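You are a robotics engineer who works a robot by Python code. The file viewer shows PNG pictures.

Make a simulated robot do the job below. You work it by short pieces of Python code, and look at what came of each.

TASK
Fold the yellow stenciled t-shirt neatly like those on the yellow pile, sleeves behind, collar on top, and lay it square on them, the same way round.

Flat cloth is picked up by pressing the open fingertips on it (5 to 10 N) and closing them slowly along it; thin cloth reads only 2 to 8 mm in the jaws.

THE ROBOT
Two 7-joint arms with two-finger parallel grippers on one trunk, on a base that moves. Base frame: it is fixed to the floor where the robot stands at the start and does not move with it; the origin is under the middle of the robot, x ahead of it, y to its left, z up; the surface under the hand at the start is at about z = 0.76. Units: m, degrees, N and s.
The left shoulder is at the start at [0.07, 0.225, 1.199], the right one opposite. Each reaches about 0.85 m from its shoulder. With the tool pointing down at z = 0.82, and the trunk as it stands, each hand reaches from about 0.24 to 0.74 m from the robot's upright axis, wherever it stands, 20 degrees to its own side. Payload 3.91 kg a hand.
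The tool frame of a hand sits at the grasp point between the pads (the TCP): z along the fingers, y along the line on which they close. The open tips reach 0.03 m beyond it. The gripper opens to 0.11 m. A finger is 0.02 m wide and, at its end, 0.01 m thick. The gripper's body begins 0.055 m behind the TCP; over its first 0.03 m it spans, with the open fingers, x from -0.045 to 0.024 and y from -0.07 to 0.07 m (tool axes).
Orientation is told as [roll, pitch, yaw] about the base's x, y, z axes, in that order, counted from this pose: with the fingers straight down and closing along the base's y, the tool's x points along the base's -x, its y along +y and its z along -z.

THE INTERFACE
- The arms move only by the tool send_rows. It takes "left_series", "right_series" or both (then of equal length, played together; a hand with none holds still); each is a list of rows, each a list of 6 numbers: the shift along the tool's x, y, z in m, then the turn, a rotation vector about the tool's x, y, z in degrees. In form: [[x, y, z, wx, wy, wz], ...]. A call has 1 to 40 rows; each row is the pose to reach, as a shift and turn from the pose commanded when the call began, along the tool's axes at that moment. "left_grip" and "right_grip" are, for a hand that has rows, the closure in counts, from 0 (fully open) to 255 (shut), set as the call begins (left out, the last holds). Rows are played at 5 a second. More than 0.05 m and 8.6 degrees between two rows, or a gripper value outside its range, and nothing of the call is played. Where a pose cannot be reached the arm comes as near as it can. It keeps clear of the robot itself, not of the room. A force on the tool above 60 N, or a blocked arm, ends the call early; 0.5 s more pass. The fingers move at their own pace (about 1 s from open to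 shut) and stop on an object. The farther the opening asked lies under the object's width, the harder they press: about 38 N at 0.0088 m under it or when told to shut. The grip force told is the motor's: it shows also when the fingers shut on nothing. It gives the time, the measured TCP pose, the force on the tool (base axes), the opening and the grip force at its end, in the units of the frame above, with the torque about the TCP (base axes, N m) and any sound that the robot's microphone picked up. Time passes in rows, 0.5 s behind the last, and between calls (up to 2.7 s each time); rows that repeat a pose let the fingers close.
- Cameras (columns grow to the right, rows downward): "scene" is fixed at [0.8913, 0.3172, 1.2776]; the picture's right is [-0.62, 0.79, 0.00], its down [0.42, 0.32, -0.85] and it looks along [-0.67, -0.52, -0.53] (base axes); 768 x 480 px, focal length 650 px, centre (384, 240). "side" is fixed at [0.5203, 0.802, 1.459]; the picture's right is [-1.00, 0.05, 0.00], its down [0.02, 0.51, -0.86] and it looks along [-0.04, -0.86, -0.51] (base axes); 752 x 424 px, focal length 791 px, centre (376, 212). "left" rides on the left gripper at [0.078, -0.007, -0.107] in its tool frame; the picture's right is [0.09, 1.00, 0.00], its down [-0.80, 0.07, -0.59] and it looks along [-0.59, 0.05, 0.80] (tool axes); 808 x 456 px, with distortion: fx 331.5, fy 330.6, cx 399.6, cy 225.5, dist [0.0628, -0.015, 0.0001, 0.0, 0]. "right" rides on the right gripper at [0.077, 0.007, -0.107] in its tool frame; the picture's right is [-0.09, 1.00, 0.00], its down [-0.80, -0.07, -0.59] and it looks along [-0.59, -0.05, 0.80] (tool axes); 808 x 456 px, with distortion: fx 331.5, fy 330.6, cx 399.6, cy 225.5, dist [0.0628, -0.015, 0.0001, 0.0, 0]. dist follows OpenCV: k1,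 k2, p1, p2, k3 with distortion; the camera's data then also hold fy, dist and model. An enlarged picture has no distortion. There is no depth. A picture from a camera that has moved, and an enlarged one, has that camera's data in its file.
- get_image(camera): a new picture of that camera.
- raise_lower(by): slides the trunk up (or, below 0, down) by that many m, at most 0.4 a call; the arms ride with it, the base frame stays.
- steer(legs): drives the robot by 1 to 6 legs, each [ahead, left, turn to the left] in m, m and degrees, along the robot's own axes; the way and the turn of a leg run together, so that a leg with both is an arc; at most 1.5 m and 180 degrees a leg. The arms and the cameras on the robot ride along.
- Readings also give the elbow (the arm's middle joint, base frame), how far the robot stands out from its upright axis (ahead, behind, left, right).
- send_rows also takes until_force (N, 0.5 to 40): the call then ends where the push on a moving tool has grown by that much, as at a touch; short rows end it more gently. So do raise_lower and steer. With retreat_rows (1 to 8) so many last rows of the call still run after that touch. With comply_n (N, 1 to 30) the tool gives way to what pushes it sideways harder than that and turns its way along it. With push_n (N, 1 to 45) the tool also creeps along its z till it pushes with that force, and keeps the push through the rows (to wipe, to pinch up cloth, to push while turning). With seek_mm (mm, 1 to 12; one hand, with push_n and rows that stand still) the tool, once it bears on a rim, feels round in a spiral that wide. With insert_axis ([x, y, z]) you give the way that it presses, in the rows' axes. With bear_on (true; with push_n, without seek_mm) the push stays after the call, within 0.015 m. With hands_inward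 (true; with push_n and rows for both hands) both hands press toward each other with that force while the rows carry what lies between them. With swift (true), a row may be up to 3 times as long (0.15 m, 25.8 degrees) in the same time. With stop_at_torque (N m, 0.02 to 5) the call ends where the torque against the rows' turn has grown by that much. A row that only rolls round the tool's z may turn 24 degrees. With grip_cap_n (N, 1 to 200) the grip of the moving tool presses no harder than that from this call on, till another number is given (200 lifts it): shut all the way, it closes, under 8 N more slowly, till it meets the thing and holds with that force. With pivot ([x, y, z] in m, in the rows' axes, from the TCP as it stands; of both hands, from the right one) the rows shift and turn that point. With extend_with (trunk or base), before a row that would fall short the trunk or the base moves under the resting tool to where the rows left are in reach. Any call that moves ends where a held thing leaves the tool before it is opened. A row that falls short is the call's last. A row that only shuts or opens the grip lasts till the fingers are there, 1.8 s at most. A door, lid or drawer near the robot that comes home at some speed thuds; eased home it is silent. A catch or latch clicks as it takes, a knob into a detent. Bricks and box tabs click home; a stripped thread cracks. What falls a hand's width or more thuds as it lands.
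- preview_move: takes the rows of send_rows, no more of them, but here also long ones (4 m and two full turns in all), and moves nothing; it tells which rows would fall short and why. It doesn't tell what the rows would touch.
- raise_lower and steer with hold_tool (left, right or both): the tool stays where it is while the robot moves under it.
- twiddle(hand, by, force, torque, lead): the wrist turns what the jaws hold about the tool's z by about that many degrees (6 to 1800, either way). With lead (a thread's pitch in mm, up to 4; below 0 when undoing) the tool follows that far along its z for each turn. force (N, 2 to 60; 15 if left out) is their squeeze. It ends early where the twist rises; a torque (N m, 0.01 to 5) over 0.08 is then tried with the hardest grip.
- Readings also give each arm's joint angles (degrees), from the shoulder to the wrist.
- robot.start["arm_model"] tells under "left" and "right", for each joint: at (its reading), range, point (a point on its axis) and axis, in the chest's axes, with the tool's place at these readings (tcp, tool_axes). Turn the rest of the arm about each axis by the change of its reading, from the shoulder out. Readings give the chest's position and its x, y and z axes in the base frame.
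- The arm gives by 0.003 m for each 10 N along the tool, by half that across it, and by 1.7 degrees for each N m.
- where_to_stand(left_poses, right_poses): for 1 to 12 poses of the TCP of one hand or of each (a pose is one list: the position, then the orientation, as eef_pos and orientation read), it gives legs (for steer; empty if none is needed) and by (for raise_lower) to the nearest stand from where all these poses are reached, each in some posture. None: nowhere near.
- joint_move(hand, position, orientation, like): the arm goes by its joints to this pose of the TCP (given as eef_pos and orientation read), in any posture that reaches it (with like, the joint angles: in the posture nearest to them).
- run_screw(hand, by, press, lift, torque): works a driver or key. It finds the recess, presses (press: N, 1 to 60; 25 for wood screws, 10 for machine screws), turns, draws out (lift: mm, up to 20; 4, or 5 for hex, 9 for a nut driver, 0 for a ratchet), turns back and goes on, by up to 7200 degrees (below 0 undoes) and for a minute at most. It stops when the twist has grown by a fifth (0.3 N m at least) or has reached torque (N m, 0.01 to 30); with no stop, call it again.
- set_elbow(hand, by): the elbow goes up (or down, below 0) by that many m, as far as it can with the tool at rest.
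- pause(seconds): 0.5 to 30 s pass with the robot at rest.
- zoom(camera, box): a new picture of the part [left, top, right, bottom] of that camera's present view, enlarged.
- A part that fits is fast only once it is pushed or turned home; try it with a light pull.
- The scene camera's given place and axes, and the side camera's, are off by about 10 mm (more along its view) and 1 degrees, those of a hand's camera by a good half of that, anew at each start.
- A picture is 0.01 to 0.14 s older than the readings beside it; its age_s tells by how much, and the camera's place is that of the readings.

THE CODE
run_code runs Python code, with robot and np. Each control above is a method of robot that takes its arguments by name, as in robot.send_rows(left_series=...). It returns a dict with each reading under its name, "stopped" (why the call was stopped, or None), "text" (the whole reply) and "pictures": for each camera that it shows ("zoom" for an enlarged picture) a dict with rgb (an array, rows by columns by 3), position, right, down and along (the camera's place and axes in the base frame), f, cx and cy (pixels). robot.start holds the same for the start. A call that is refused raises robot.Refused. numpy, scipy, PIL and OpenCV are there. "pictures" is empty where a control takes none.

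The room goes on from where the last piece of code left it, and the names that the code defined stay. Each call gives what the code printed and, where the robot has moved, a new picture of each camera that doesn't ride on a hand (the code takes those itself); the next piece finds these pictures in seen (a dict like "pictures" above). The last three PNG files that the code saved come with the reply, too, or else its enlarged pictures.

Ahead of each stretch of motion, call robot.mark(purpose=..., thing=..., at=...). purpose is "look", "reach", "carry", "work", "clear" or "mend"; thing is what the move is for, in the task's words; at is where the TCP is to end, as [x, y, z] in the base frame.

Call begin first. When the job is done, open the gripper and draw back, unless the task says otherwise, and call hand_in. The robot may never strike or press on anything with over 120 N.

Request:
begin()

```text
The code runs in /workdir/runs/start0.
time_s: 0.0
left_eef_pos: [0.4275, 0.1187, 1.0296]
left_orientation: [0.0, 0.0, 0.0]
left_force: [0.0, 0.0, 0.0]
left_torque: [0.0, 0.0, 0.0]
left_opening: 0.1099
left_finger_force: 0.0
left_joint angles: [119.9, 34.5, -106.6, 113.3, -81.1, 22.6, 167.0]
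left_elbow: [0.296, 0.379, 1.323]
right_eef_pos: [0.447, -0.2132, 1.0957]
right_orientation: [0.0, 0.1, 0.0]
right_force: [0.0, 0.0, 0.0]
right_torque: [0.0, 0.0, 0.0]
right_opening: 0.1099
right_finger_force: 0.0
right_joint angles: [-35.3, 140.1, 50.7, 110.6, -76.7, 36.8, 150.7]
right_elbow: [0.219, -0.406, 1.388]
trunk travel left (down, up): [-0.694, 0.246]
robot x, y, heading: [-0.0056, 0.005, 0.0]
stands out: [0.5, 0.26, 0.45, 0.48]
chest position: [0.0047, -0.0004, 1.1989]
chest axes: [[1.0, 0.0, -0.0039], [0.0, 1.0, 0.0003], [0.0039, -0.0003, 1.0]]
at 0 s; pictures: scene, side
```

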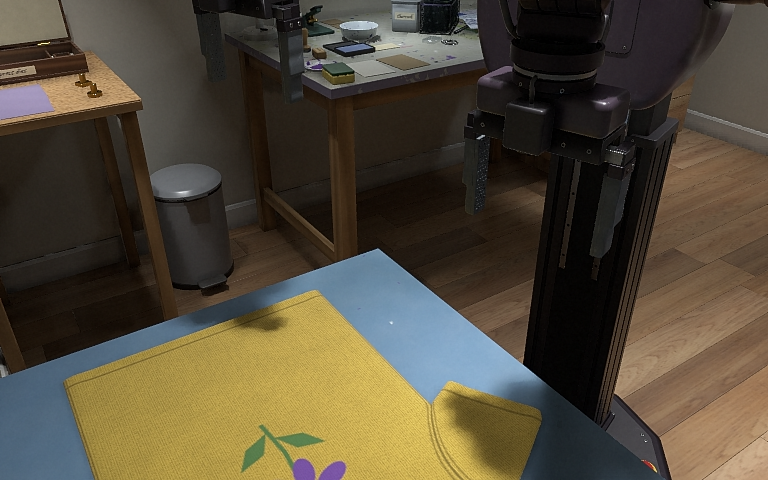

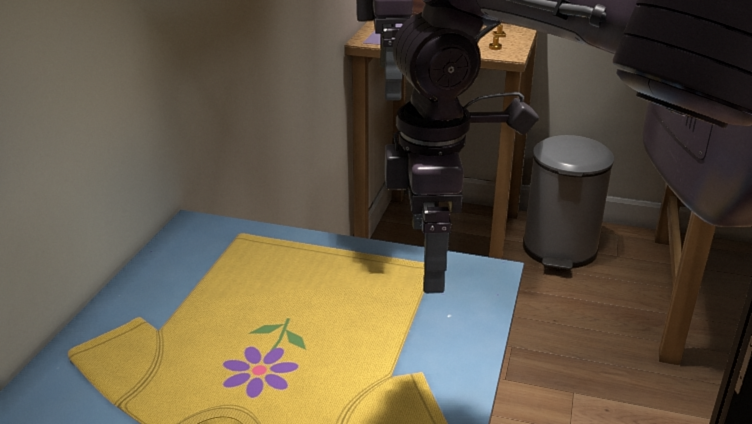

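```python
from PIL import Image
import cv2, json
def save(p, name):
    Image.fromarray(p['rgb']).save(name)
print(robot.start.keys())
P0={}
for c in ['left','right','scene','side']:
    r=robot.get_image(camera=c)
    p=r['pictures'][c]
    P0[c]=p
    print(c,{k:v for k,v in p.items() if k!='rgb'})
save(P0['left'],'l0.png');save(P0['right'],'r0.png')
print(robot.start['arm_model'])
```

```text
dict_keys(['stopped', 'text', 'time_s', 'left_eef_pos', 'left_orientation', 'left_force', 'left_torque', 'left_opening', 'left_finger_force', 'left_joint angles', 'left_elbow', 'right_eef_pos', 'right_orientation', 'right_force', 'right_torque', 'right_opening', 'right_finger_force', 'right_joint angles', 'right_elbow', 'trunk travel left (down, up)', 'robot x, y, heading', 'stands out', 'chest position', 'chest axes', 'pictures', 'arm_model'])
left {'position': array([0.3487, 0.112 , 1.1364]), 'right': array([-8.740e-02,  9.961e-01, -1.000e-04]), 'down': array([0.8011, 0.0703, 0.5944]), 'along': array([ 0.5922,  0.0519, -0.8042]), 'f': 331.5, 'cx': 399.6, 'cy': 225.5, 'fy': 330.6, 'dist': array([ 0.0628, -0.015 ,  0.0001,  0.    ,  0.    ]), 'model': 'radial', 'age_s': 0.045}
right {'position': array([ 0.3695, -0.2057,  1.202 ]), 'right': array([8.870e-02, 9.961e-01, 8.000e-04]), 'down': array([ 0.8016, -0.0718,  0.5935]), 'along': array([ 0.5912, -0.052 , -0.8049]), 'f': 331.5, 'cx': 399.6, 'cy': 225.5, 'fy': 330.6, 'dist': array([ 0.0628, -0.015 ,  0.0001,  0.    ,  0.    ]), 'model': 'radial', 'age_s': 0.05}
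scene {'position': array([0.8913, 0.3172, 1.2776]), 'right': array([-0.6155,  0.7881,  0.    ]), 'down': array([ 0.4153,  0.3243, -0.8499]), 'along': array([-0.6698, -0.5231, -0.527 ]), 'f': 649.8, 'cx': 384.0, 'cy': 240.0, 'age_s': 0.071}
side {'position': array([0.5203, 0.802 , 1.459 ]), 'right': array([-0.9988,  0.0482,  0.    ]), 'down': array([ 0.0247,  0.5119, -0.8587]), 'along': array([-0.0414, -0.8577, -0.5125]), 'f': 791.2, 'cx': 376.0, 'cy': 212.0, 'age_s': 0.083}
{'left': {'at': [119.93, 34.53, -106.56, 113.29, -81.12, 22.58, 166.97], 'range': [[-66.0, 170.0], [-23.0, 147.0], [-147.0, 147.0], [2.0, 144.0], [-84.0, 84.0], [-115.0, 115.0], [-172.0, 172.0]], 'point': [[0.0653, 0.1554, 0.0004], [0.0653, 0.2254, 0.0004], [0.1294, 0.2764, 0.0376], [0.2913, 0.3797, 0.125], [0.3894, 0.1132, 0.0932], [0.418, 0.1196, 0.0241], [0.4184, 0.1196, -0.0309]], 'axis': [[0.0, -1.0, 0.0003], [-0.5023, 0.0003, 0.8647], [-0.7124, -0.5669, -0.4137], [0.3418, 0.2346, -0.91], [-0.8967, -0.2084, -0.3905], [-0.2252, 0.9743, -0.003], [-0.0076, 0.0014, 1.0]], 'slides': [False, False, False, False, False, False, False], 'tcp': [0.4194, 0.1194, -0.1659], 'tool_axes': [[-1.0, 0.0003, -0.0076], [0.0003, 1.0, -0.0014], [0.0076, -0.0014, -1.0]]}, 'right': {'at': [-35.26, 140.1, 50.71, 110.58, -76.7, 36.77, 150.73], 'range': [[-66.0, 170.0], [-23.0, 147.0], [-147.0, 147.0], [2.0, 144.0], [-84.0, 84.0], [-115.0, 115.0], [-172.0, 172.0]], 'point': [[0.0653, -0.1546, 0.0005], [0.0653, -0.2246, 0.0005], [0.1049, -0.2823, 0.0571], [0.2135, -0.4051, 0.1899], [0.3977, -0.1903, 0.1504], [0.4372, -0.2123, 0.0906], [0.4376, -0.2123, 0.0356]], 'axis': [[0.0, -1.0, 0.0003], [-0.8188, 0.0002, 0.5741], [0.4404, -0.6413, 0.6283], [-0.4004, 0.4861, 0.7768], [0.6948, -0.3917, 0.6032], [0.4893, 0.8721, 0.0026],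 [0.0064, -0.0005, -1.0]], 'slides': [False, False, False, False, False, False, False], 'tcp': [0.4384, -0.2124, -0.0994], 'tool_axes': [[-1.0, 0.0005, -0.0064], [0.0005, 1.0, -0.0005], [0.0064, -0.0005, -1.0]]}}
at 0 s; pictures: l0.png, r0.png
```

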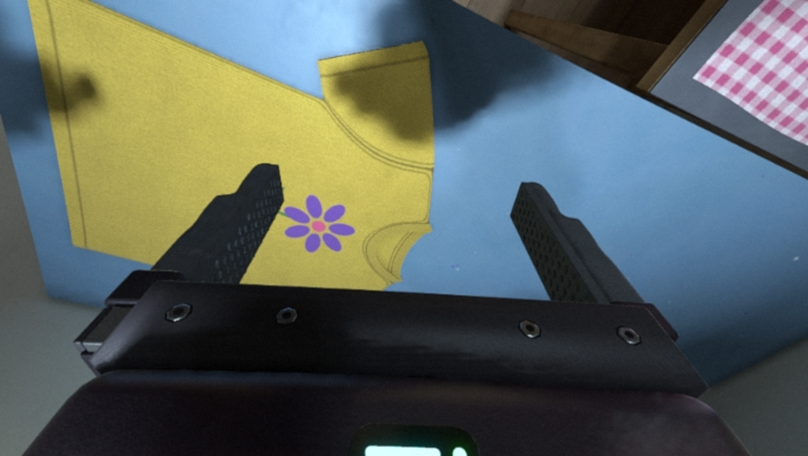

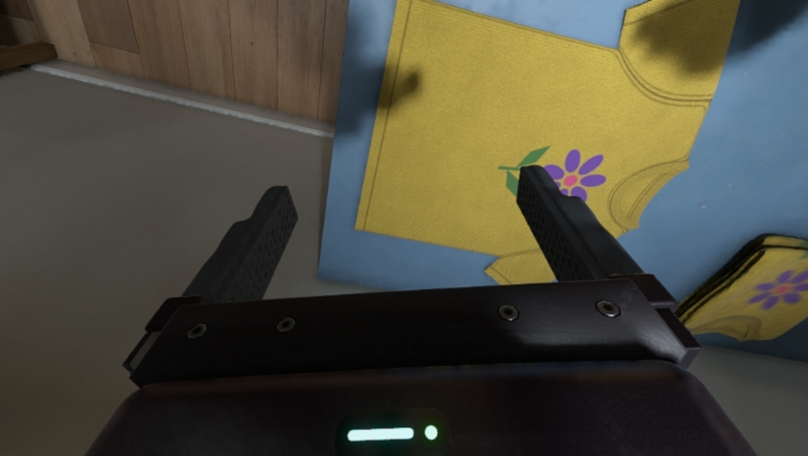

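```python
def proj(p, X):
    X=np.asarray(X,float); d=X-p['position']
    x=d@p['right']; y=d@p['down']; z=d@p['along']
    a=x/z; b=y/z
    if 'dist' in p and p['dist'] is not None:
        k1,k2,p1,p2,k3=p['dist']; r2=a*a+b*b
        s=1+k1*r2+k2*r2*r2+k3*r2**3
        a,b=a*s+2*p1*a*b+p2*(r2+2*a*a), b*s+p1*(r2+2*b*b)+2*p2*a*b
        z=np.where(r2>3.0,-1,z)
    return p['cx']+p['f']*a, p['cy']+p.get('fy',p['f'])*b, z
def ray(p,u,v):
    a=(u-p['cx'])/p['f']; b=(v-p['cy'])/p.get('fy',p['f'])
    if 'dist' in p and p['dist'] is not None:
        K=np.array([[p['f'],0,p['cx']],[0,p['fy'],p['cy']],[0,0,1]])
        a,b=cv2.undistortPoints(np.array([[[u,v]]],float),K,np.array(p['dist']))[0,0]
    d=a*p['right']+b*p['down']+p['along']
    return d/np.linalg.norm(d)
def onz(p,u,v,z=0.76):
    d=ray(p,u,v); t=(z-p['position'][2])/d[2]
    return p['position']+t*d
def tri(obs):
    A=np.zeros((3,3));b=np.zeros(3)
    for p,u,v in obs:
        d=ray(p,u,v); M=np.eye(3)-np.outer(d,d); A+=M; b+=M@p['position']
    X=np.linalg.solve(A,b)
    res=[np.linalg.norm((np.eye(3)-np.outer(ray(p,u,v),ray(p,u,v)))@(X-p['position'])) for p,u,v in obs]
    return X,np.round(res,4)
def ortho(p,xr=(0.1,1.2),yr=(-0.5,0.9),z=0.76,s=700,grid=0.1):
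    # picture: up = +x, left = +y
    H=int((xr[1]-xr[0])*s); W=int((yr[1]-yr[0])*s)
    xs=xr[1]-(np.arange(H)+.5)/s; ys=yr[1]-(np.arange(W)+.5)/s
    X,Y=np.meshgrid(xs,ys,indexing='ij')
    u,v,zz=proj(p,np.stack([X,Y,np.full_like(X,z)],-1))
    u=np.where(zz>0,u,-10);
    im=cv2.remap(np.ascontiguousarray(p['rgb']),(u).astype('f4'),(v).astype('f4'),cv2.INTER_CUBIC)
    if grid:
        ov=im.copy()
        for x in np.arange(np.ceil(xr[0]/grid-1e-6)*grid,xr[1],grid):
            r=int((xr[1]-x)*s); cv2.line(ov,(0,r),(W,r),(255,255,255),1)
        for y in np.arange(np.ceil(yr[0]/grid-1e-6)*grid,yr[1],grid):
            c=int((yr[1]-y)*s); cv2.line(ov,(c,0),(c,H),(255,255,255),1)
        im=cv2.addWeighted(im,0.7,ov,0.3,0)
        for x in np.arange(np.ceil(xr[0]/grid-1e-6)*grid,xr[1],grid):
            r=int((xr[1]-x)*s); cv2.putText(im,'%.2f'%x,(2,r-2),0,0.4,(255,60,60),1)
        for y in np.arange(np.ceil(yr[0]/grid-1e-6)*grid,yr[1],grid):
            c=int((yr[1]-y)*s); cv2.putText(im,'%.2f'%y,(c+2,12),0,0.4,(255,60,60),1)
    return im
def sv(im,name): Image.fromarray(im).save(name)
sv(ortho(P0['right']),'o_r.png'); sv(ortho(P0['left']),'o_l.png'); sv(ortho(P0['side']),'o_s.png')
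print(tri([(P0['left'],318,226),(P0['right'],571,181),(P0['side'],259,370)]))
print(tri([(P0['scene'],317,290),(P0['right'],398,-5),(P0['side'],428,261)]))
print(tri([(P0['scene'],64,380),(P0['right'],355,229),(P0['side'],241,233),(P0['left'],73,245)]))
```

```text
(array([0.63354034, 0.02430628, 0.76295032]), array([0.0017, 0.001 , 0.0011]))
(array([ 0.38684336, -0.2039297 ,  0.75920086]), array([0.0109, 0.0047, 0.0079]))
(array([ 0.6897802 , -0.3051855 ,  0.76402176]), array([0.0091, 0.003 , 0.0011, 0.0068]))
at 0 s; pictures: o_r.png, o_l.png, o_s.png
```

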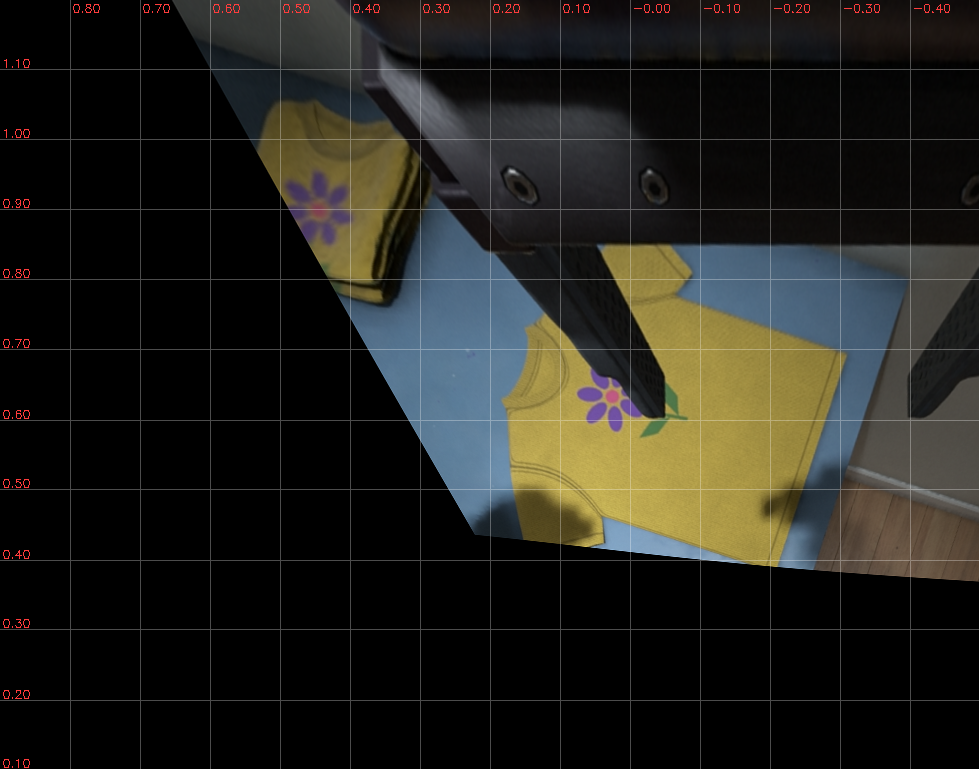

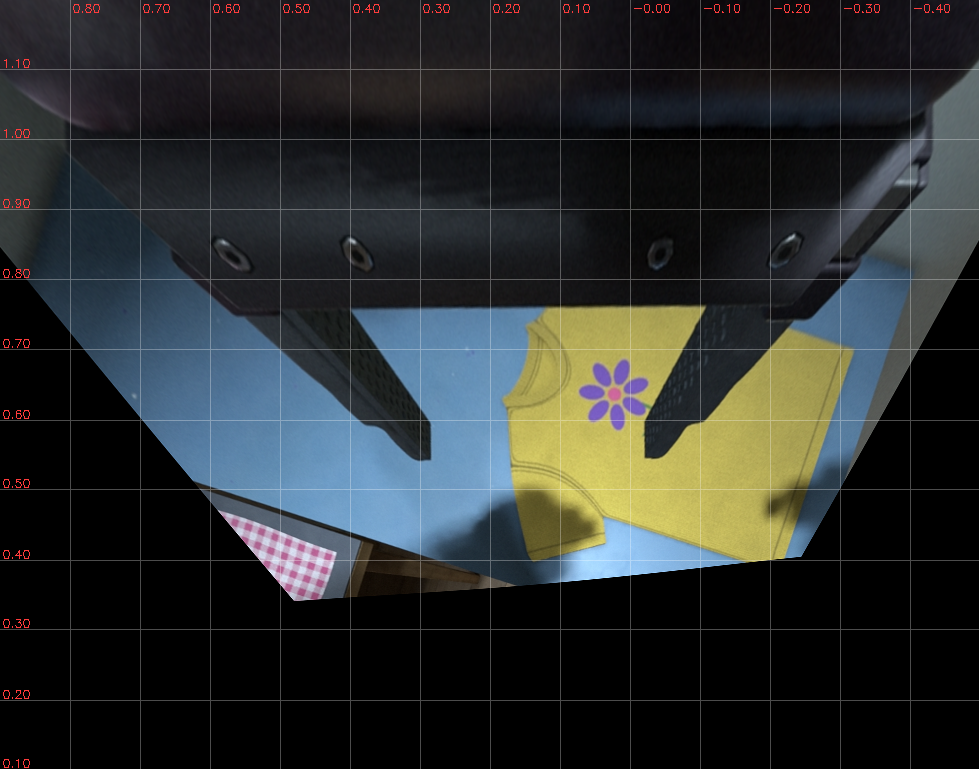

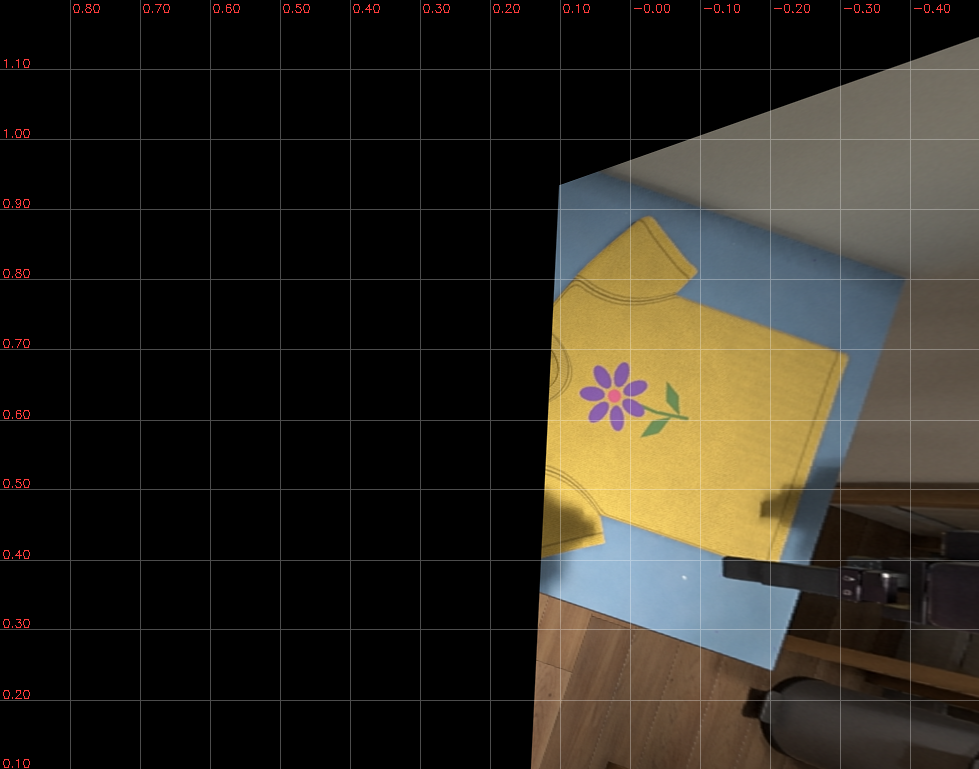

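```python
r=robot.zoom(camera='right',box=[660,215,808,355]); Z1=r['pictures']['zoom']; print({k:v for k,v in Z1.items() if k!='rgb'},Z1['rgb'].shape)
im=(255*(Z1['rgb']/255.)**0.6).astype('u1'); sv(im,'z1.png')
r=robot.zoom(camera='left',box=[500,0,808,200]); Z2=r['pictures']['zoom']; sv((255*(Z2['rgb']/255.)**0.7).astype('u1'),'z2.png')
```

```text
{'position': array([ 0.3695, -0.2057,  1.202 ]), 'right': array([8.870e-02, 9.961e-01, 8.000e-04]), 'down': array([ 0.8016, -0.0718,  0.5935]), 'along': array([ 0.5912, -0.052 , -0.8049]), 'f': 1114.9, 'cx': -539.6, 'cy': 34.4, 'age_s': 0.05} (455, 808, 3)
at 0 s; pictures: z1.png, z2.png
```

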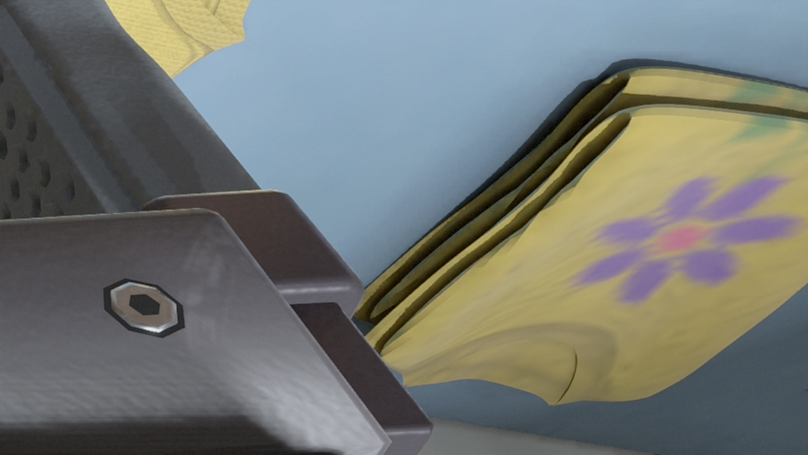

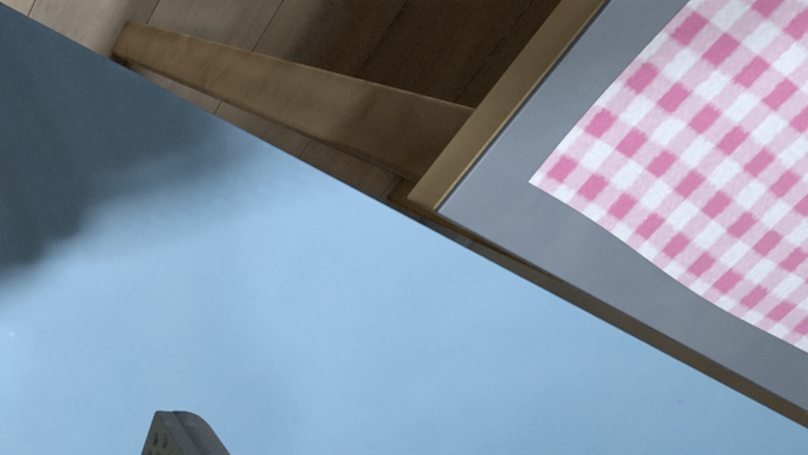

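```python
r=robot.zoom(camera='left',box=[340,190,470,300]); sv(r['pictures']['zoom']['rgb'],'z1.png')
r=robot.zoom(camera='scene',box=[400,360,560,470]); sv(r['pictures']['zoom']['rgb'],'z2.png')
r=robot.zoom(camera='scene',box=[40,340,180,430]); sv(r['pictures']['zoom']['rgb'],'z3.png')
```

```text
at 0 s; pictures: z1.png, z2.png, z3.png
```

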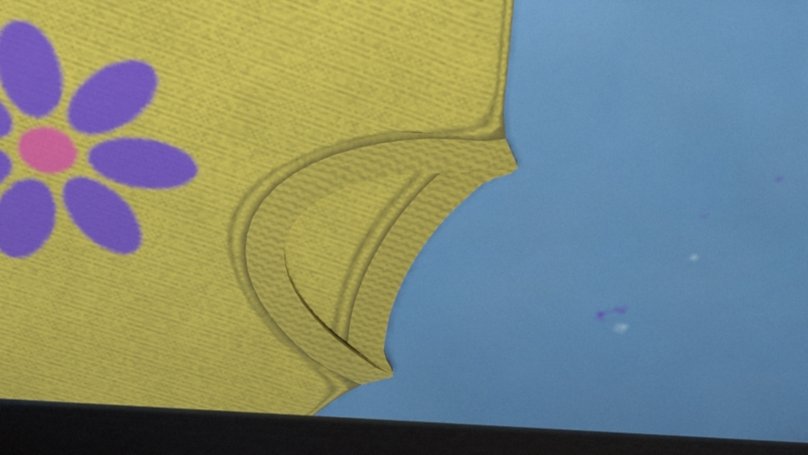

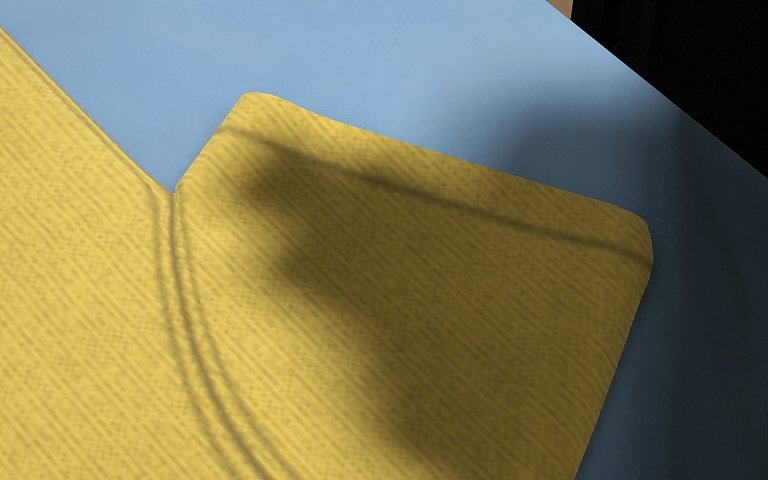

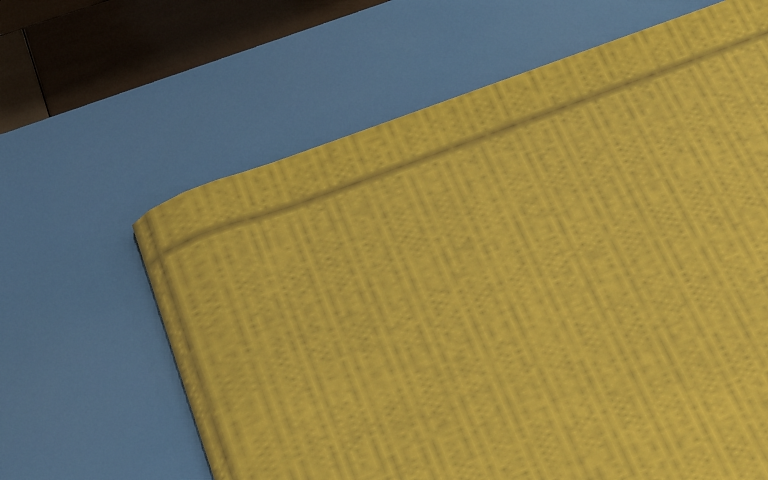

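```python
r=robot.zoom(camera='left',box=[305,25,445,105]); sv(r['pictures']['zoom']['rgb'],'z1.png')
r=robot.zoom(camera='side',box=[55,300,195,424]); sv(r['pictures']['zoom']['rgb'],'z2.png')
r=robot.zoom(camera='side',box=[170,370,300,424]); sv(r['pictures']['zoom']['rgb'],'z3.png')
for n,p,pts in [('left',P0['left'],[(318,60),(424,41),(324,99),(434,167),(430,227),(400,283),(73,245),(455,0),(808,193)]),('side',P0['side'],[(68,353),(141,317),(160,329),(241,233),(523,263),(491,423),(182,209),(0,389),(393,376),(423,372),(118,406)]),('scene',P0['scene'],[(379,249),(0,377),(660,478),(317,290),(64,380),(431,404),(447,381),(541,412)]),('right',P0['right'],[(355,229),(318,279),(350,0),(617,49),(484,271),(498,257),(689,160),(638,228)])]:
    for q in pts: print(n,q,np.round(onz(p,*q,0.762),3))
```

```text
left (318, 60) [0.424 0.036 0.762]
left (424, 41) [0.397 0.14  0.762]
left (324, 99) [0.461 0.039 0.762]
left (434, 167) [0.531 0.171 0.762]
left (430, 227) [0.623 0.179 0.762]
left (400, 283) [0.739 0.147 0.762]
left (73, 245) [ 0.698 -0.318  0.762]
left (455, 0) [0.363 0.164 0.762]
left (808, 193) [0.53  0.637 0.762]
side (68, 353) [ 0.889 -0.02   0.762]
side (141, 317) [ 0.808 -0.093  0.762]
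side (160, 329) [ 0.776 -0.065  0.762]
side (241, 233) [ 0.689 -0.308  0.762]
side (523, 263) [ 0.244 -0.199  0.762]
side (491, 423) [0.351 0.131 0.762]
side (182, 209) [ 0.799 -0.391  0.762]
side (0, 389) [0.954 0.044 0.762]
side (393, 376) [0.462 0.044 0.762]
side (423, 372) [0.423 0.039 0.762]
side (118, 406) [0.8   0.081 0.762]
scene (379, 249) [ 0.26  -0.185  0.762]
scene (0, 377) [ 0.732 -0.355  0.762]
scene (660, 478) [0.412 0.274 0.762]
scene (317, 290) [ 0.391 -0.187  0.762]
scene (64, 380) [ 0.69  -0.294  0.762]
scene (431, 404) [0.467 0.05  0.762]
scene (447, 381) [0.428 0.044 0.762]
scene (541, 412) [0.405 0.148 0.762]
right (355, 229) [ 0.693 -0.309  0.762]
right (318, 279) [ 0.803 -0.396  0.762]
right (350, 0) [ 0.386 -0.261  0.762]
right (617, 49) [0.462 0.038 0.762]
right (484, 271) [ 0.809 -0.09   0.762]
right (498, 257) [ 0.777 -0.067  0.762]
right (689, 160) [0.615 0.178 0.762]
right (638, 228) [0.732 0.149 0.762]
at 0 s; pictures: z1.png, z2.png, z3.png
```

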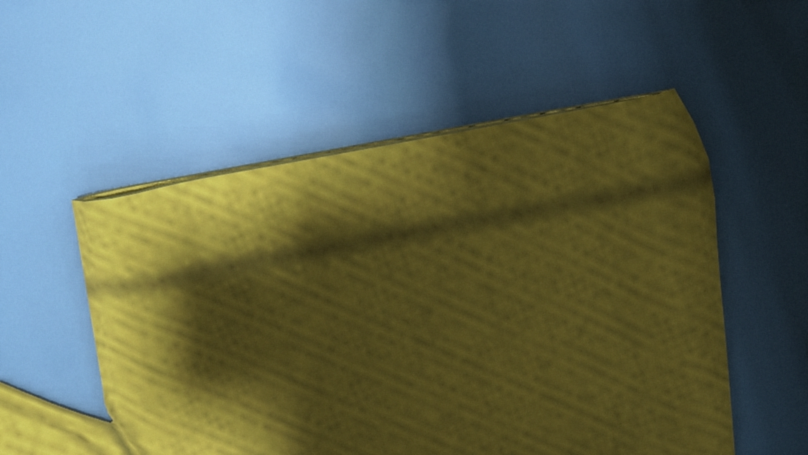

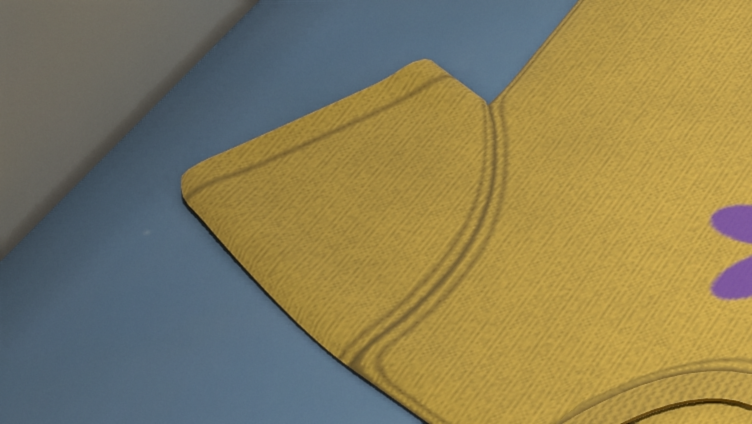

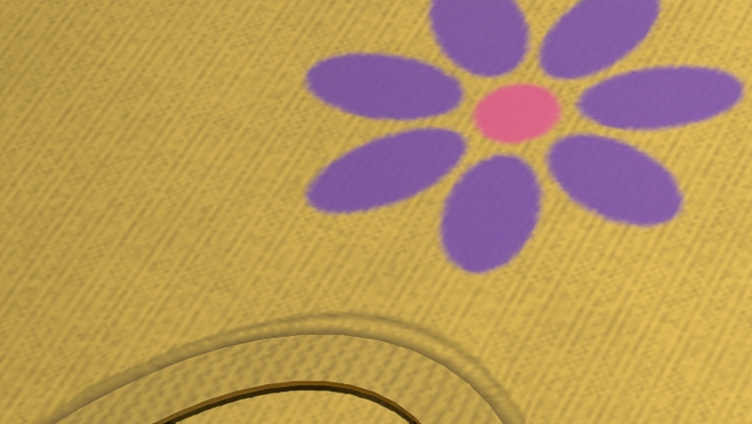

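```python
TH=np.radians(-17.7)
Vd=np.array([np.cos(TH),np.sin(TH),0]); Ud=np.array([-np.sin(TH),np.cos(TH),0]); Zd=np.array([0,0,1.])
def T(X): X=np.asarray(X); return np.array([X@Vd,X@Ud,X[2]])
def B(v,u,z): return v*Vd+u*Ud+z*Zd
print('foot',T(onz(Z2,112,58,0)), T(onz(Z2,128,22,0)))
for z in [0.5,0.6,0.7,0.76,0.8]: print(z,'corner',T(onz(Z2,407,200,z)).round(3),T(onz(Z2,808,428,z)).round(3),T(onz(Z2,560,0,z)).round(3))
for z in [0.78,0.79,0.8,0.81]:
    print(z,[T(onz(Z1,*q,z)).round(3)[:2] for q in [(680,238),(632,110),(552,404),(405,385),(382,355),(680,388)]])
print('pile base',T(onz(Z1,625,68,0.765)),T(onz(Z1,357,318,0.765)))
r=robot.zoom(camera='scene',box=[480,100,768,480]); sv((255*(r['pictures']['zoom']['rgb']/255.)**0.5).astype('u1'),'z1.png')
r=robot.zoom(camera='left',box=[420,0,700,130]); Z3=r['pictures']['zoom']; sv((255*(Z3['rgb']/255.)**0.5).astype('u1'),'z2.png')
r=robot.zoom(camera='side',box=[450,0,752,424]); sv((255*(r['pictures']['zoom']['rgb']/255.)**0.5).astype('u1'),'z3.png')
```

```text
foot [0.29213389 0.53790493 0.        ] [0.25128899 0.53473277 0.        ]
0.5 corner [0.288 0.664 0.5  ] [0.299 1.173 0.5  ] [0.146 0.66  0.5  ]
0.6 corner [0.289 0.593 0.6  ] [0.299 1.022 0.6  ] [0.17 0.59 0.6 ]
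0.7 corner [0.291 0.522 0.7  ] [0.299 0.871 0.7  ] [0.194 0.519 0.7  ]
0.76 corner [0.292 0.479 0.76 ] [0.299 0.781 0.76 ] [0.208 0.477 0.76 ]
0.8 corner [0.293 0.451 0.8  ] [0.299 0.72  0.8  ] [0.218 0.449 0.8  ]
0.78 [array([0.708, 0.662]), array([0.637, 0.561]), array([0.849, 0.711]), array([0.853, 0.608]), array([0.83 , 0.574]), array([0.818, 0.775])]
0.79 [array([0.701, 0.645]), array([0.632, 0.546]), array([0.839, 0.692]), array([0.842, 0.592]), array([0.821, 0.558]), array([0.809, 0.755])]
0.8 [array([0.694, 0.627]), array([0.627, 0.531]), array([0.829, 0.673]), array([0.832, 0.575]), array([0.811, 0.543]), array([0.799, 0.735])]
0.81 [array([0.687, 0.609]), array([0.621, 0.516]), array([0.818, 0.655]), array([0.821, 0.559]), array([0.801, 0.527]), array([0.79 , 0.714])]
pile base [0.62277964 0.5583375  0.765     ] [0.81806727 0.55829746 0.765     ]
at 0 s; pictures: z1.png, z2.png, z3.png
```

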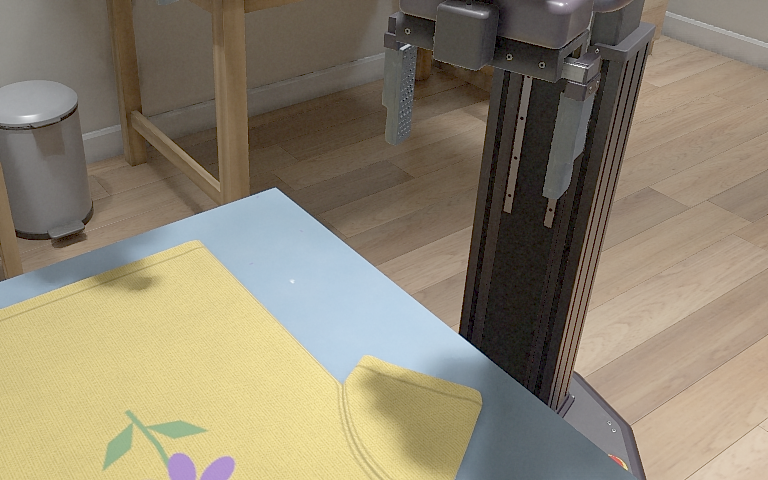

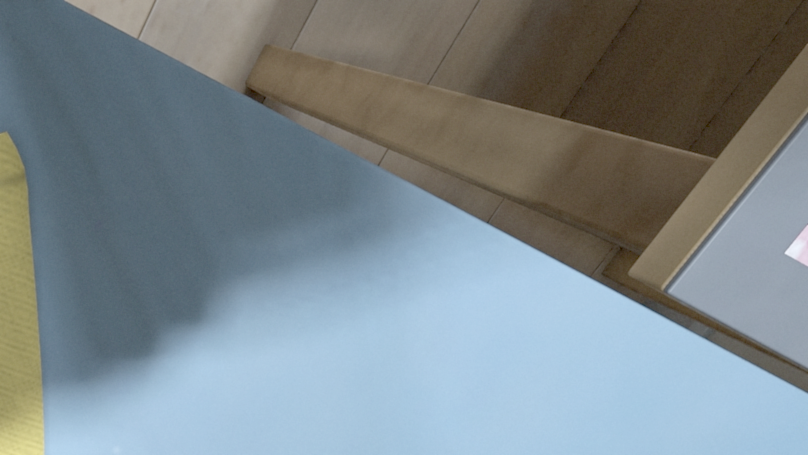

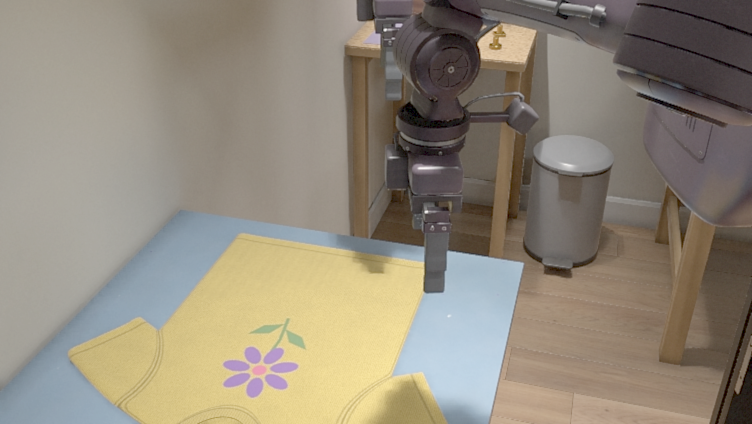

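```python
from scipy.spatial.transform import Rotation as Rot
from scipy.optimize import least_squares
R0=np.diag([-1.,1,-1])
def Rof(rpy): return Rot.from_euler('xyz',rpy,degrees=True).as_matrix()@R0
def rpyof(R): return Rot.from_matrix(R@R0.T).as_euler('xyz',degrees=True)
def rz(a): return Rot.from_rotvec(np.radians(a)*Zd).as_matrix()
def rax(ax,a): return Rot.from_rotvec(np.radians(a)*np.asarray(ax,float)).as_matrix()
def Rt(yaw,tv=0,tu=0):
    # yaw in table frame; tv: fingers lean to point toward +v ; tu: toward +u
    return rax(Vd,tu)@rax(Ud,-tv)@rz(yaw+np.degrees(TH))@R0
print(Rt(0,30)[:,2]@Vd, Rt(0,0,30)[:,2]@Ud)
AM=robot.start['arm_model']
def fk(h,q,pts=False):
    m=AM[h]; R=np.eye(3); t=np.zeros(3); P=[]
    for i in range(7):
        a=np.array(m['axis'][i]);a=a/np.linalg.norm(a); p=np.array(m['point'][i]); Ri=rax(a,q[i]-m['at'][i])
        P.append(R@p+t)
        t=t+R@(p-Ri@p); R=R@Ri
    pos=R@np.array(m['tcp'])+t; RR=R@np.array(m['tool_axes']).T
    return (pos,RR,P) if pts else (pos,RR)
def ik(h,pos,R,q0,chest,head=0):
    C=rz(head); pc=C.T@(pos-chest); Rc=C.T@R; rg=np.array(AM[h]['range'])
    def f(q):
        p,RR=fk(h,q); return np.r_[(p-pc)*100,Rot.from_matrix(RR@Rc.T).as_rotvec()*30,(q-q0)*0.0005]
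    s=least_squares(f,np.clip(q0,rg[:,0]+2.1,rg[:,1]-2.1),bounds=(rg[:,0]+2,rg[:,1]-2),max_nfev=60)
    return s.x,np.linalg.norm(s.fun[:3])/100,np.degrees(np.linalg.norm(s.fun[3:6])/30)
q=np.array(AM['left']['at']); 
for e in [113,60,30,10,2]:
    q2=q.copy();q2[3]=e;q2[4]=0;P=fk('left',q2,True)[2]; print(e,np.linalg.norm(P[5]-P[1]))
def pose(v,u,z,R): return list(map(float,np.r_[B(v,u,z),rpyof(R)]))
for tv,vf in [(30,0.82),(50,0.82),(50,0.76)]:
    L=[pose(vf,0.715,1.03,Rt(-90,tv)),pose(0.63,0.715,0.83,Rt(-90,30))]
    Rr=[pose(vf,0.575,1.03,Rt(90,tv)),pose(0.63,0.575,0.83,Rt(90,30))]
    r=robot.where_to_stand(left_poses=L,right_poses=Rr); print(r['text'])
for z in [0.15,0.2,0.25,0.3]:
    print(z,[onz(P0['scene'],*q,z).round(3)[:2] for q in [(616,396),(660,437),(666,478),(612,415)]])
print(tri([(P0['scene'],143,103),(P0['side'],530,62)]))
```

```text
0.4999999999999999 0.4999999999999999
113 0.40083074154737797
60 0.5924407897879009
30 0.6481711838136266
10 0.6611245057164983
2 0.6607296701108589
legs: [[0.3, 0.15, 0.0], [0.0, 0.0, 15.0]]
by: 0.1
legs: [[0.3, 0.15, 0.0], [0.0, 0.0, 15.0]]
by: 0.1
legs: [[0.3, 0.15, 0.0], [0.0, 0.0, 30.0]]
by: -0.2
0.15 [array([-0.327,  0.064]), array([-0.266,  0.188]), array([-0.164,  0.233]), array([-0.263,  0.08 ])]
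0.2 [array([-0.273,  0.076]), array([-0.215,  0.194]), array([-0.118,  0.237]), array([-0.212,  0.09 ])]
0.25 [array([-0.219,  0.087]), array([-0.163,  0.199]), array([-0.071,  0.241]), array([-0.161,  0.101])]
0.3 [array([-0.165,  0.098]), array([-0.112,  0.205]), array([-0.024,  0.245]), array([-0.11 ,  0.111])]
(array([ 0.02945238, -1.1262064 ,  0.72770179]), array([0.0169, 0.0169]))
at 0 s; pictures: scene, side
```

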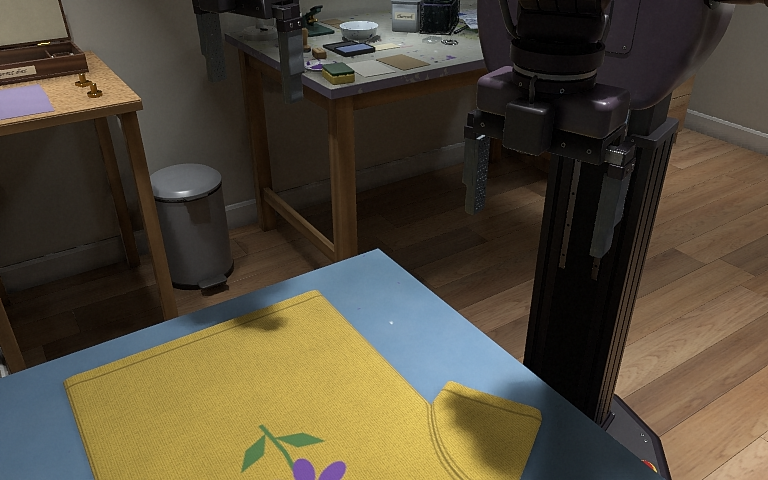

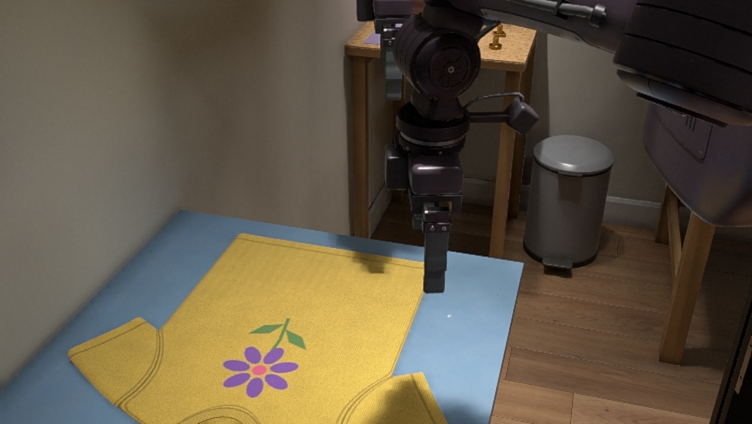

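```python
from scipy.interpolate import PchipInterpolator, CubicSpline
from scipy.spatial.transform import Slerp
ST={'r':robot.start}
def upd(r):
    if 'left_eef_pos' in r: ST['r']=r
    return r
def cur(h):
    r=ST['r']; return np.array(r[h+'_eef_pos'],float),Rof(r[h+'_orientation'])
def show(r=None):
    r=r or ST['r']
    print('t',r['time_s'],'stopped',r['stopped'],'base',r.get('robot x, y, heading'),'chest',r.get('chest position'))
    for h in ['left','right']:
        R=Rof(r[h+'_orientation']); e=rpyof(rz(-np.degrees(TH))@R)
        print(' ',h,'vuz',T(r[h+'_eef_pos']).round(4),'tip',T(np.array(r[h+'_eef_pos'])+0.03*R[:,2]).round(4),'rpyT',e.round(1),'F',T(r[h+'_force']).round(1),'open',r[h+'_opening'],'gf',r[h+'_finger_force'],'q',r[h+'_joint angles'],'elb',T(r[h+'_elbow']).round(2))
def build(ways,step=0.035,astep=7.0,n=None,ease=True,hold=0,start=None):
    # ways: {hand:[(pos,R),...]} equal counts; smooth path from the present pose
    W={h:[(start or {}).get(h) or cur(h)]+list(w) for h,w in ways.items()}
    k=len(next(iter(W.values())))
    seg=np.zeros(k-1)
    for h,w in W.items():
        for i in range(k-1):
            a=np.degrees(Rot.from_matrix(w[i+1][1]@w[i][1].T).magnitude())
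            seg[i]=max(seg[i],np.linalg.norm(w[i+1][0]-w[i][0])/step,a/astep,1e-3)
    s=np.r_[0,np.cumsum(seg)]
    N=n or max(1,int(np.ceil(s[-1]*(1.18 if ease else 1))))
    while True:
        t=np.arange(1,N+1)/N
        if ease and N>3:
            g=np.linspace(0,1,400); vel=np.minimum(1,np.minimum(0.25+g/0.2,0.15+(1-g)/0.25)); c=np.cumsum(vel); c=(c-c[0])/(c[-1]-c[0]); t=np.interp(t,g,c)
        t=np.clip(t*s[-1],0,s[-1]); out={}; ok=True; ab={}
        for h,w in W.items():
            p=PchipInterpolator(s,np.array([x[0] for x in w]))(t); Rs=Slerp(s,Rot.from_matrix([x[1] for x in w]))(t).as_matrix()
            p0,Rr0=w[0]; rows=[]; pp,pR=p0,Rr0
            for pi,Ri in zip(p,Rs):
                rows.append([float(x) for x in np.r_[Rr0.T@(pi-p0),np.degrees(Rot.from_matrix(Rr0.T@Ri).as_rotvec())]])
                if np.linalg.norm(pi-pp)>0.048 or np.degrees(Rot.from_matrix(Ri@pR.T).magnitude())>8.3: ok=False
                pp,pR=pi,Ri
            out[h+'_series']=rows+[rows[-1]]*hold; ab[h]=list(zip(p,Rs))
        if ok: break
        N+=1
    ST['abs']=ab
    return out
def go(ways,step=0.035,astep=7.0,n=None,ease=True,hold=0,**kw):
    rows=build(ways,step,astep,n,ease,hold); r=upd(robot.send_rows(**rows,**kw)); print('rows',len(next(iter(rows.values())))); show(r); return r
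def prev(ways,**k):
    rows=build(ways,**k); print(len(next(iter(rows.values()))),'rows:',robot.preview_move(**rows)['text'])
def grip(w): return int(round(255*(1-w/0.11)))
def campose(h,pos,R):
    p=dict(P0[h]); p0=np.array(robot.start[h+'_eef_pos']); Rs=Rof(robot.start[h+'_orientation']); D=R@Rs.T
    p['position']=pos+D@(P0[h]['position']-p0)
    for k in ['right','down','along']: p[k]=D@P0[h][k]
    return p
pile=[B(v,u,0.79) for v,u in [(0.62,0.55),(0.62,0.75),(0.84,0.75),(0.84,0.55)]]
for cand in [(0.50,0.42,1.05,15,20,0),(0.50,0.42,1.05,15,25,15),(0.52,0.50,1.05,10,25,10),(0.50,0.38,1.05,15,25,25)]:
    p=campose('left',B(*cand[:3]),Rt(*cand[3:])); u,v,_=proj(p,np.array(pile)); print(cand,T(p['position']).round(2),np.c_[u,v].round().tolist())
LL=(B(0.54,0.50,1.05),Rt(5,28,12)); RL=(B(0.33,-0.26,0.88),Rt(72,0,8))
prev({'left':[LL],'right':[RL]})
prev({'left':[LL,(B(0.50,0.32,0.83),Rt(-90))],'right':[RL,(B(0.50,-0.06,0.83),Rt(90))]})
```

```text
(0.5, 0.42, 1.05, 15, 20, 0) [0.39 0.39 1.12] [[494.0, 129.0], [632.0, 179.0], [524.0, 253.0], [424.0, 223.0]]
(0.5, 0.42, 1.05, 15, 25, 15) [0.39 0.38 1.11] [[450.0, 73.0], [586.0, 100.0], [493.0, 188.0], [394.0, 179.0]]
(0.52, 0.5, 1.05, 10, 25, 10) [0.41 0.47 1.11] [[409.0, 49.0], [574.0, 78.0], [486.0, 184.0], [373.0, 174.0]]
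(0.5, 0.38, 1.05, 15, 25, 25) [0.39 0.33 1.1 ] [[441.0, 56.0], [566.0, 66.0], [482.0, 162.0], [388.0, 166.0]]
12 rows: every row is in reach
28 rows: every row is in reach
at 0 s; pictures: scene, side
```

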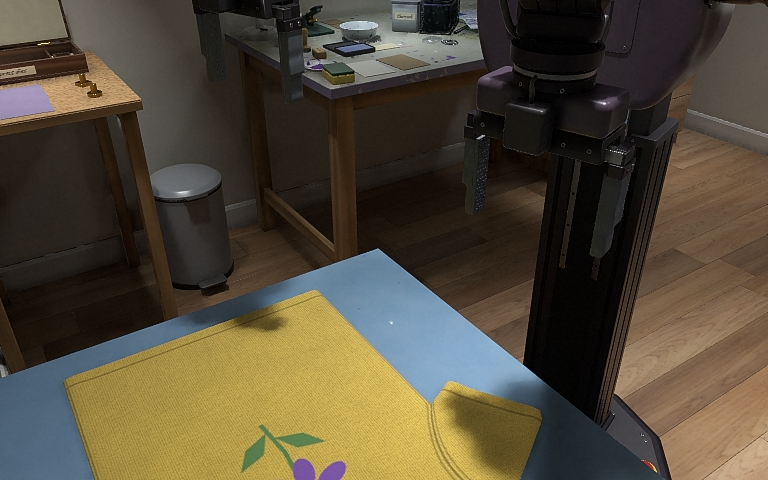

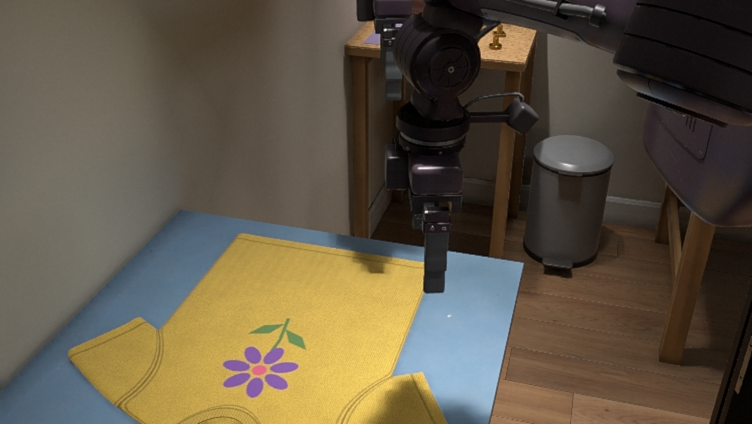

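```python
LL=(B(0.50,0.43,1.05),Rt(8,28,17))
robot.mark(purpose='look',thing='yellow pile',at=list(map(float,LL[0])))
r=go({'left':[LL],'right':[RL]},hold=1)
def pics(cs=('left','right')):
    return {c:robot.get_image(camera=c)['pictures'][c] for c in cs}
def gam(im,g=0.7): return (255*(im/255.)**g).astype('u1')
P1=pics()
sv(gam(P1['left']['rgb']),'l.png'); sv(gam(P1['right']['rgb'],0.5),'r.png')
```

```text
rows 13
t 3.8 stopped None base [-0.0056, 0.005, 0.0] chest [0.0036, -0.0007, 1.1996]
  left vuz [0.4988 0.4293 1.0509] tip [0.513  0.437  1.0256] rpyT [ 15.2 -29.2  -0.4] F [ 1.  -0.1 -2.3] open 0.1099 gf 0.1 q [125.2, 45.3, -122.8, 100.3, -64.2, -6.7, 128.2] elb [0.12 0.48 1.32]
  right vuz [ 0.3296 -0.2601  0.8799] tip [ 0.3296 -0.2559  0.8502] rpyT [ 2.5 -7.6 71.7] F [ 0.9 -0.5  0.1] open 0.1099 gf 0.0 q [18.3, 120.3, -53.1, 142.9, -42.0, 0.2, 67.9] elb [ 0.19 -0.46  1.33]
at 4 s; pictures: scene, side, l.png, r.png
```

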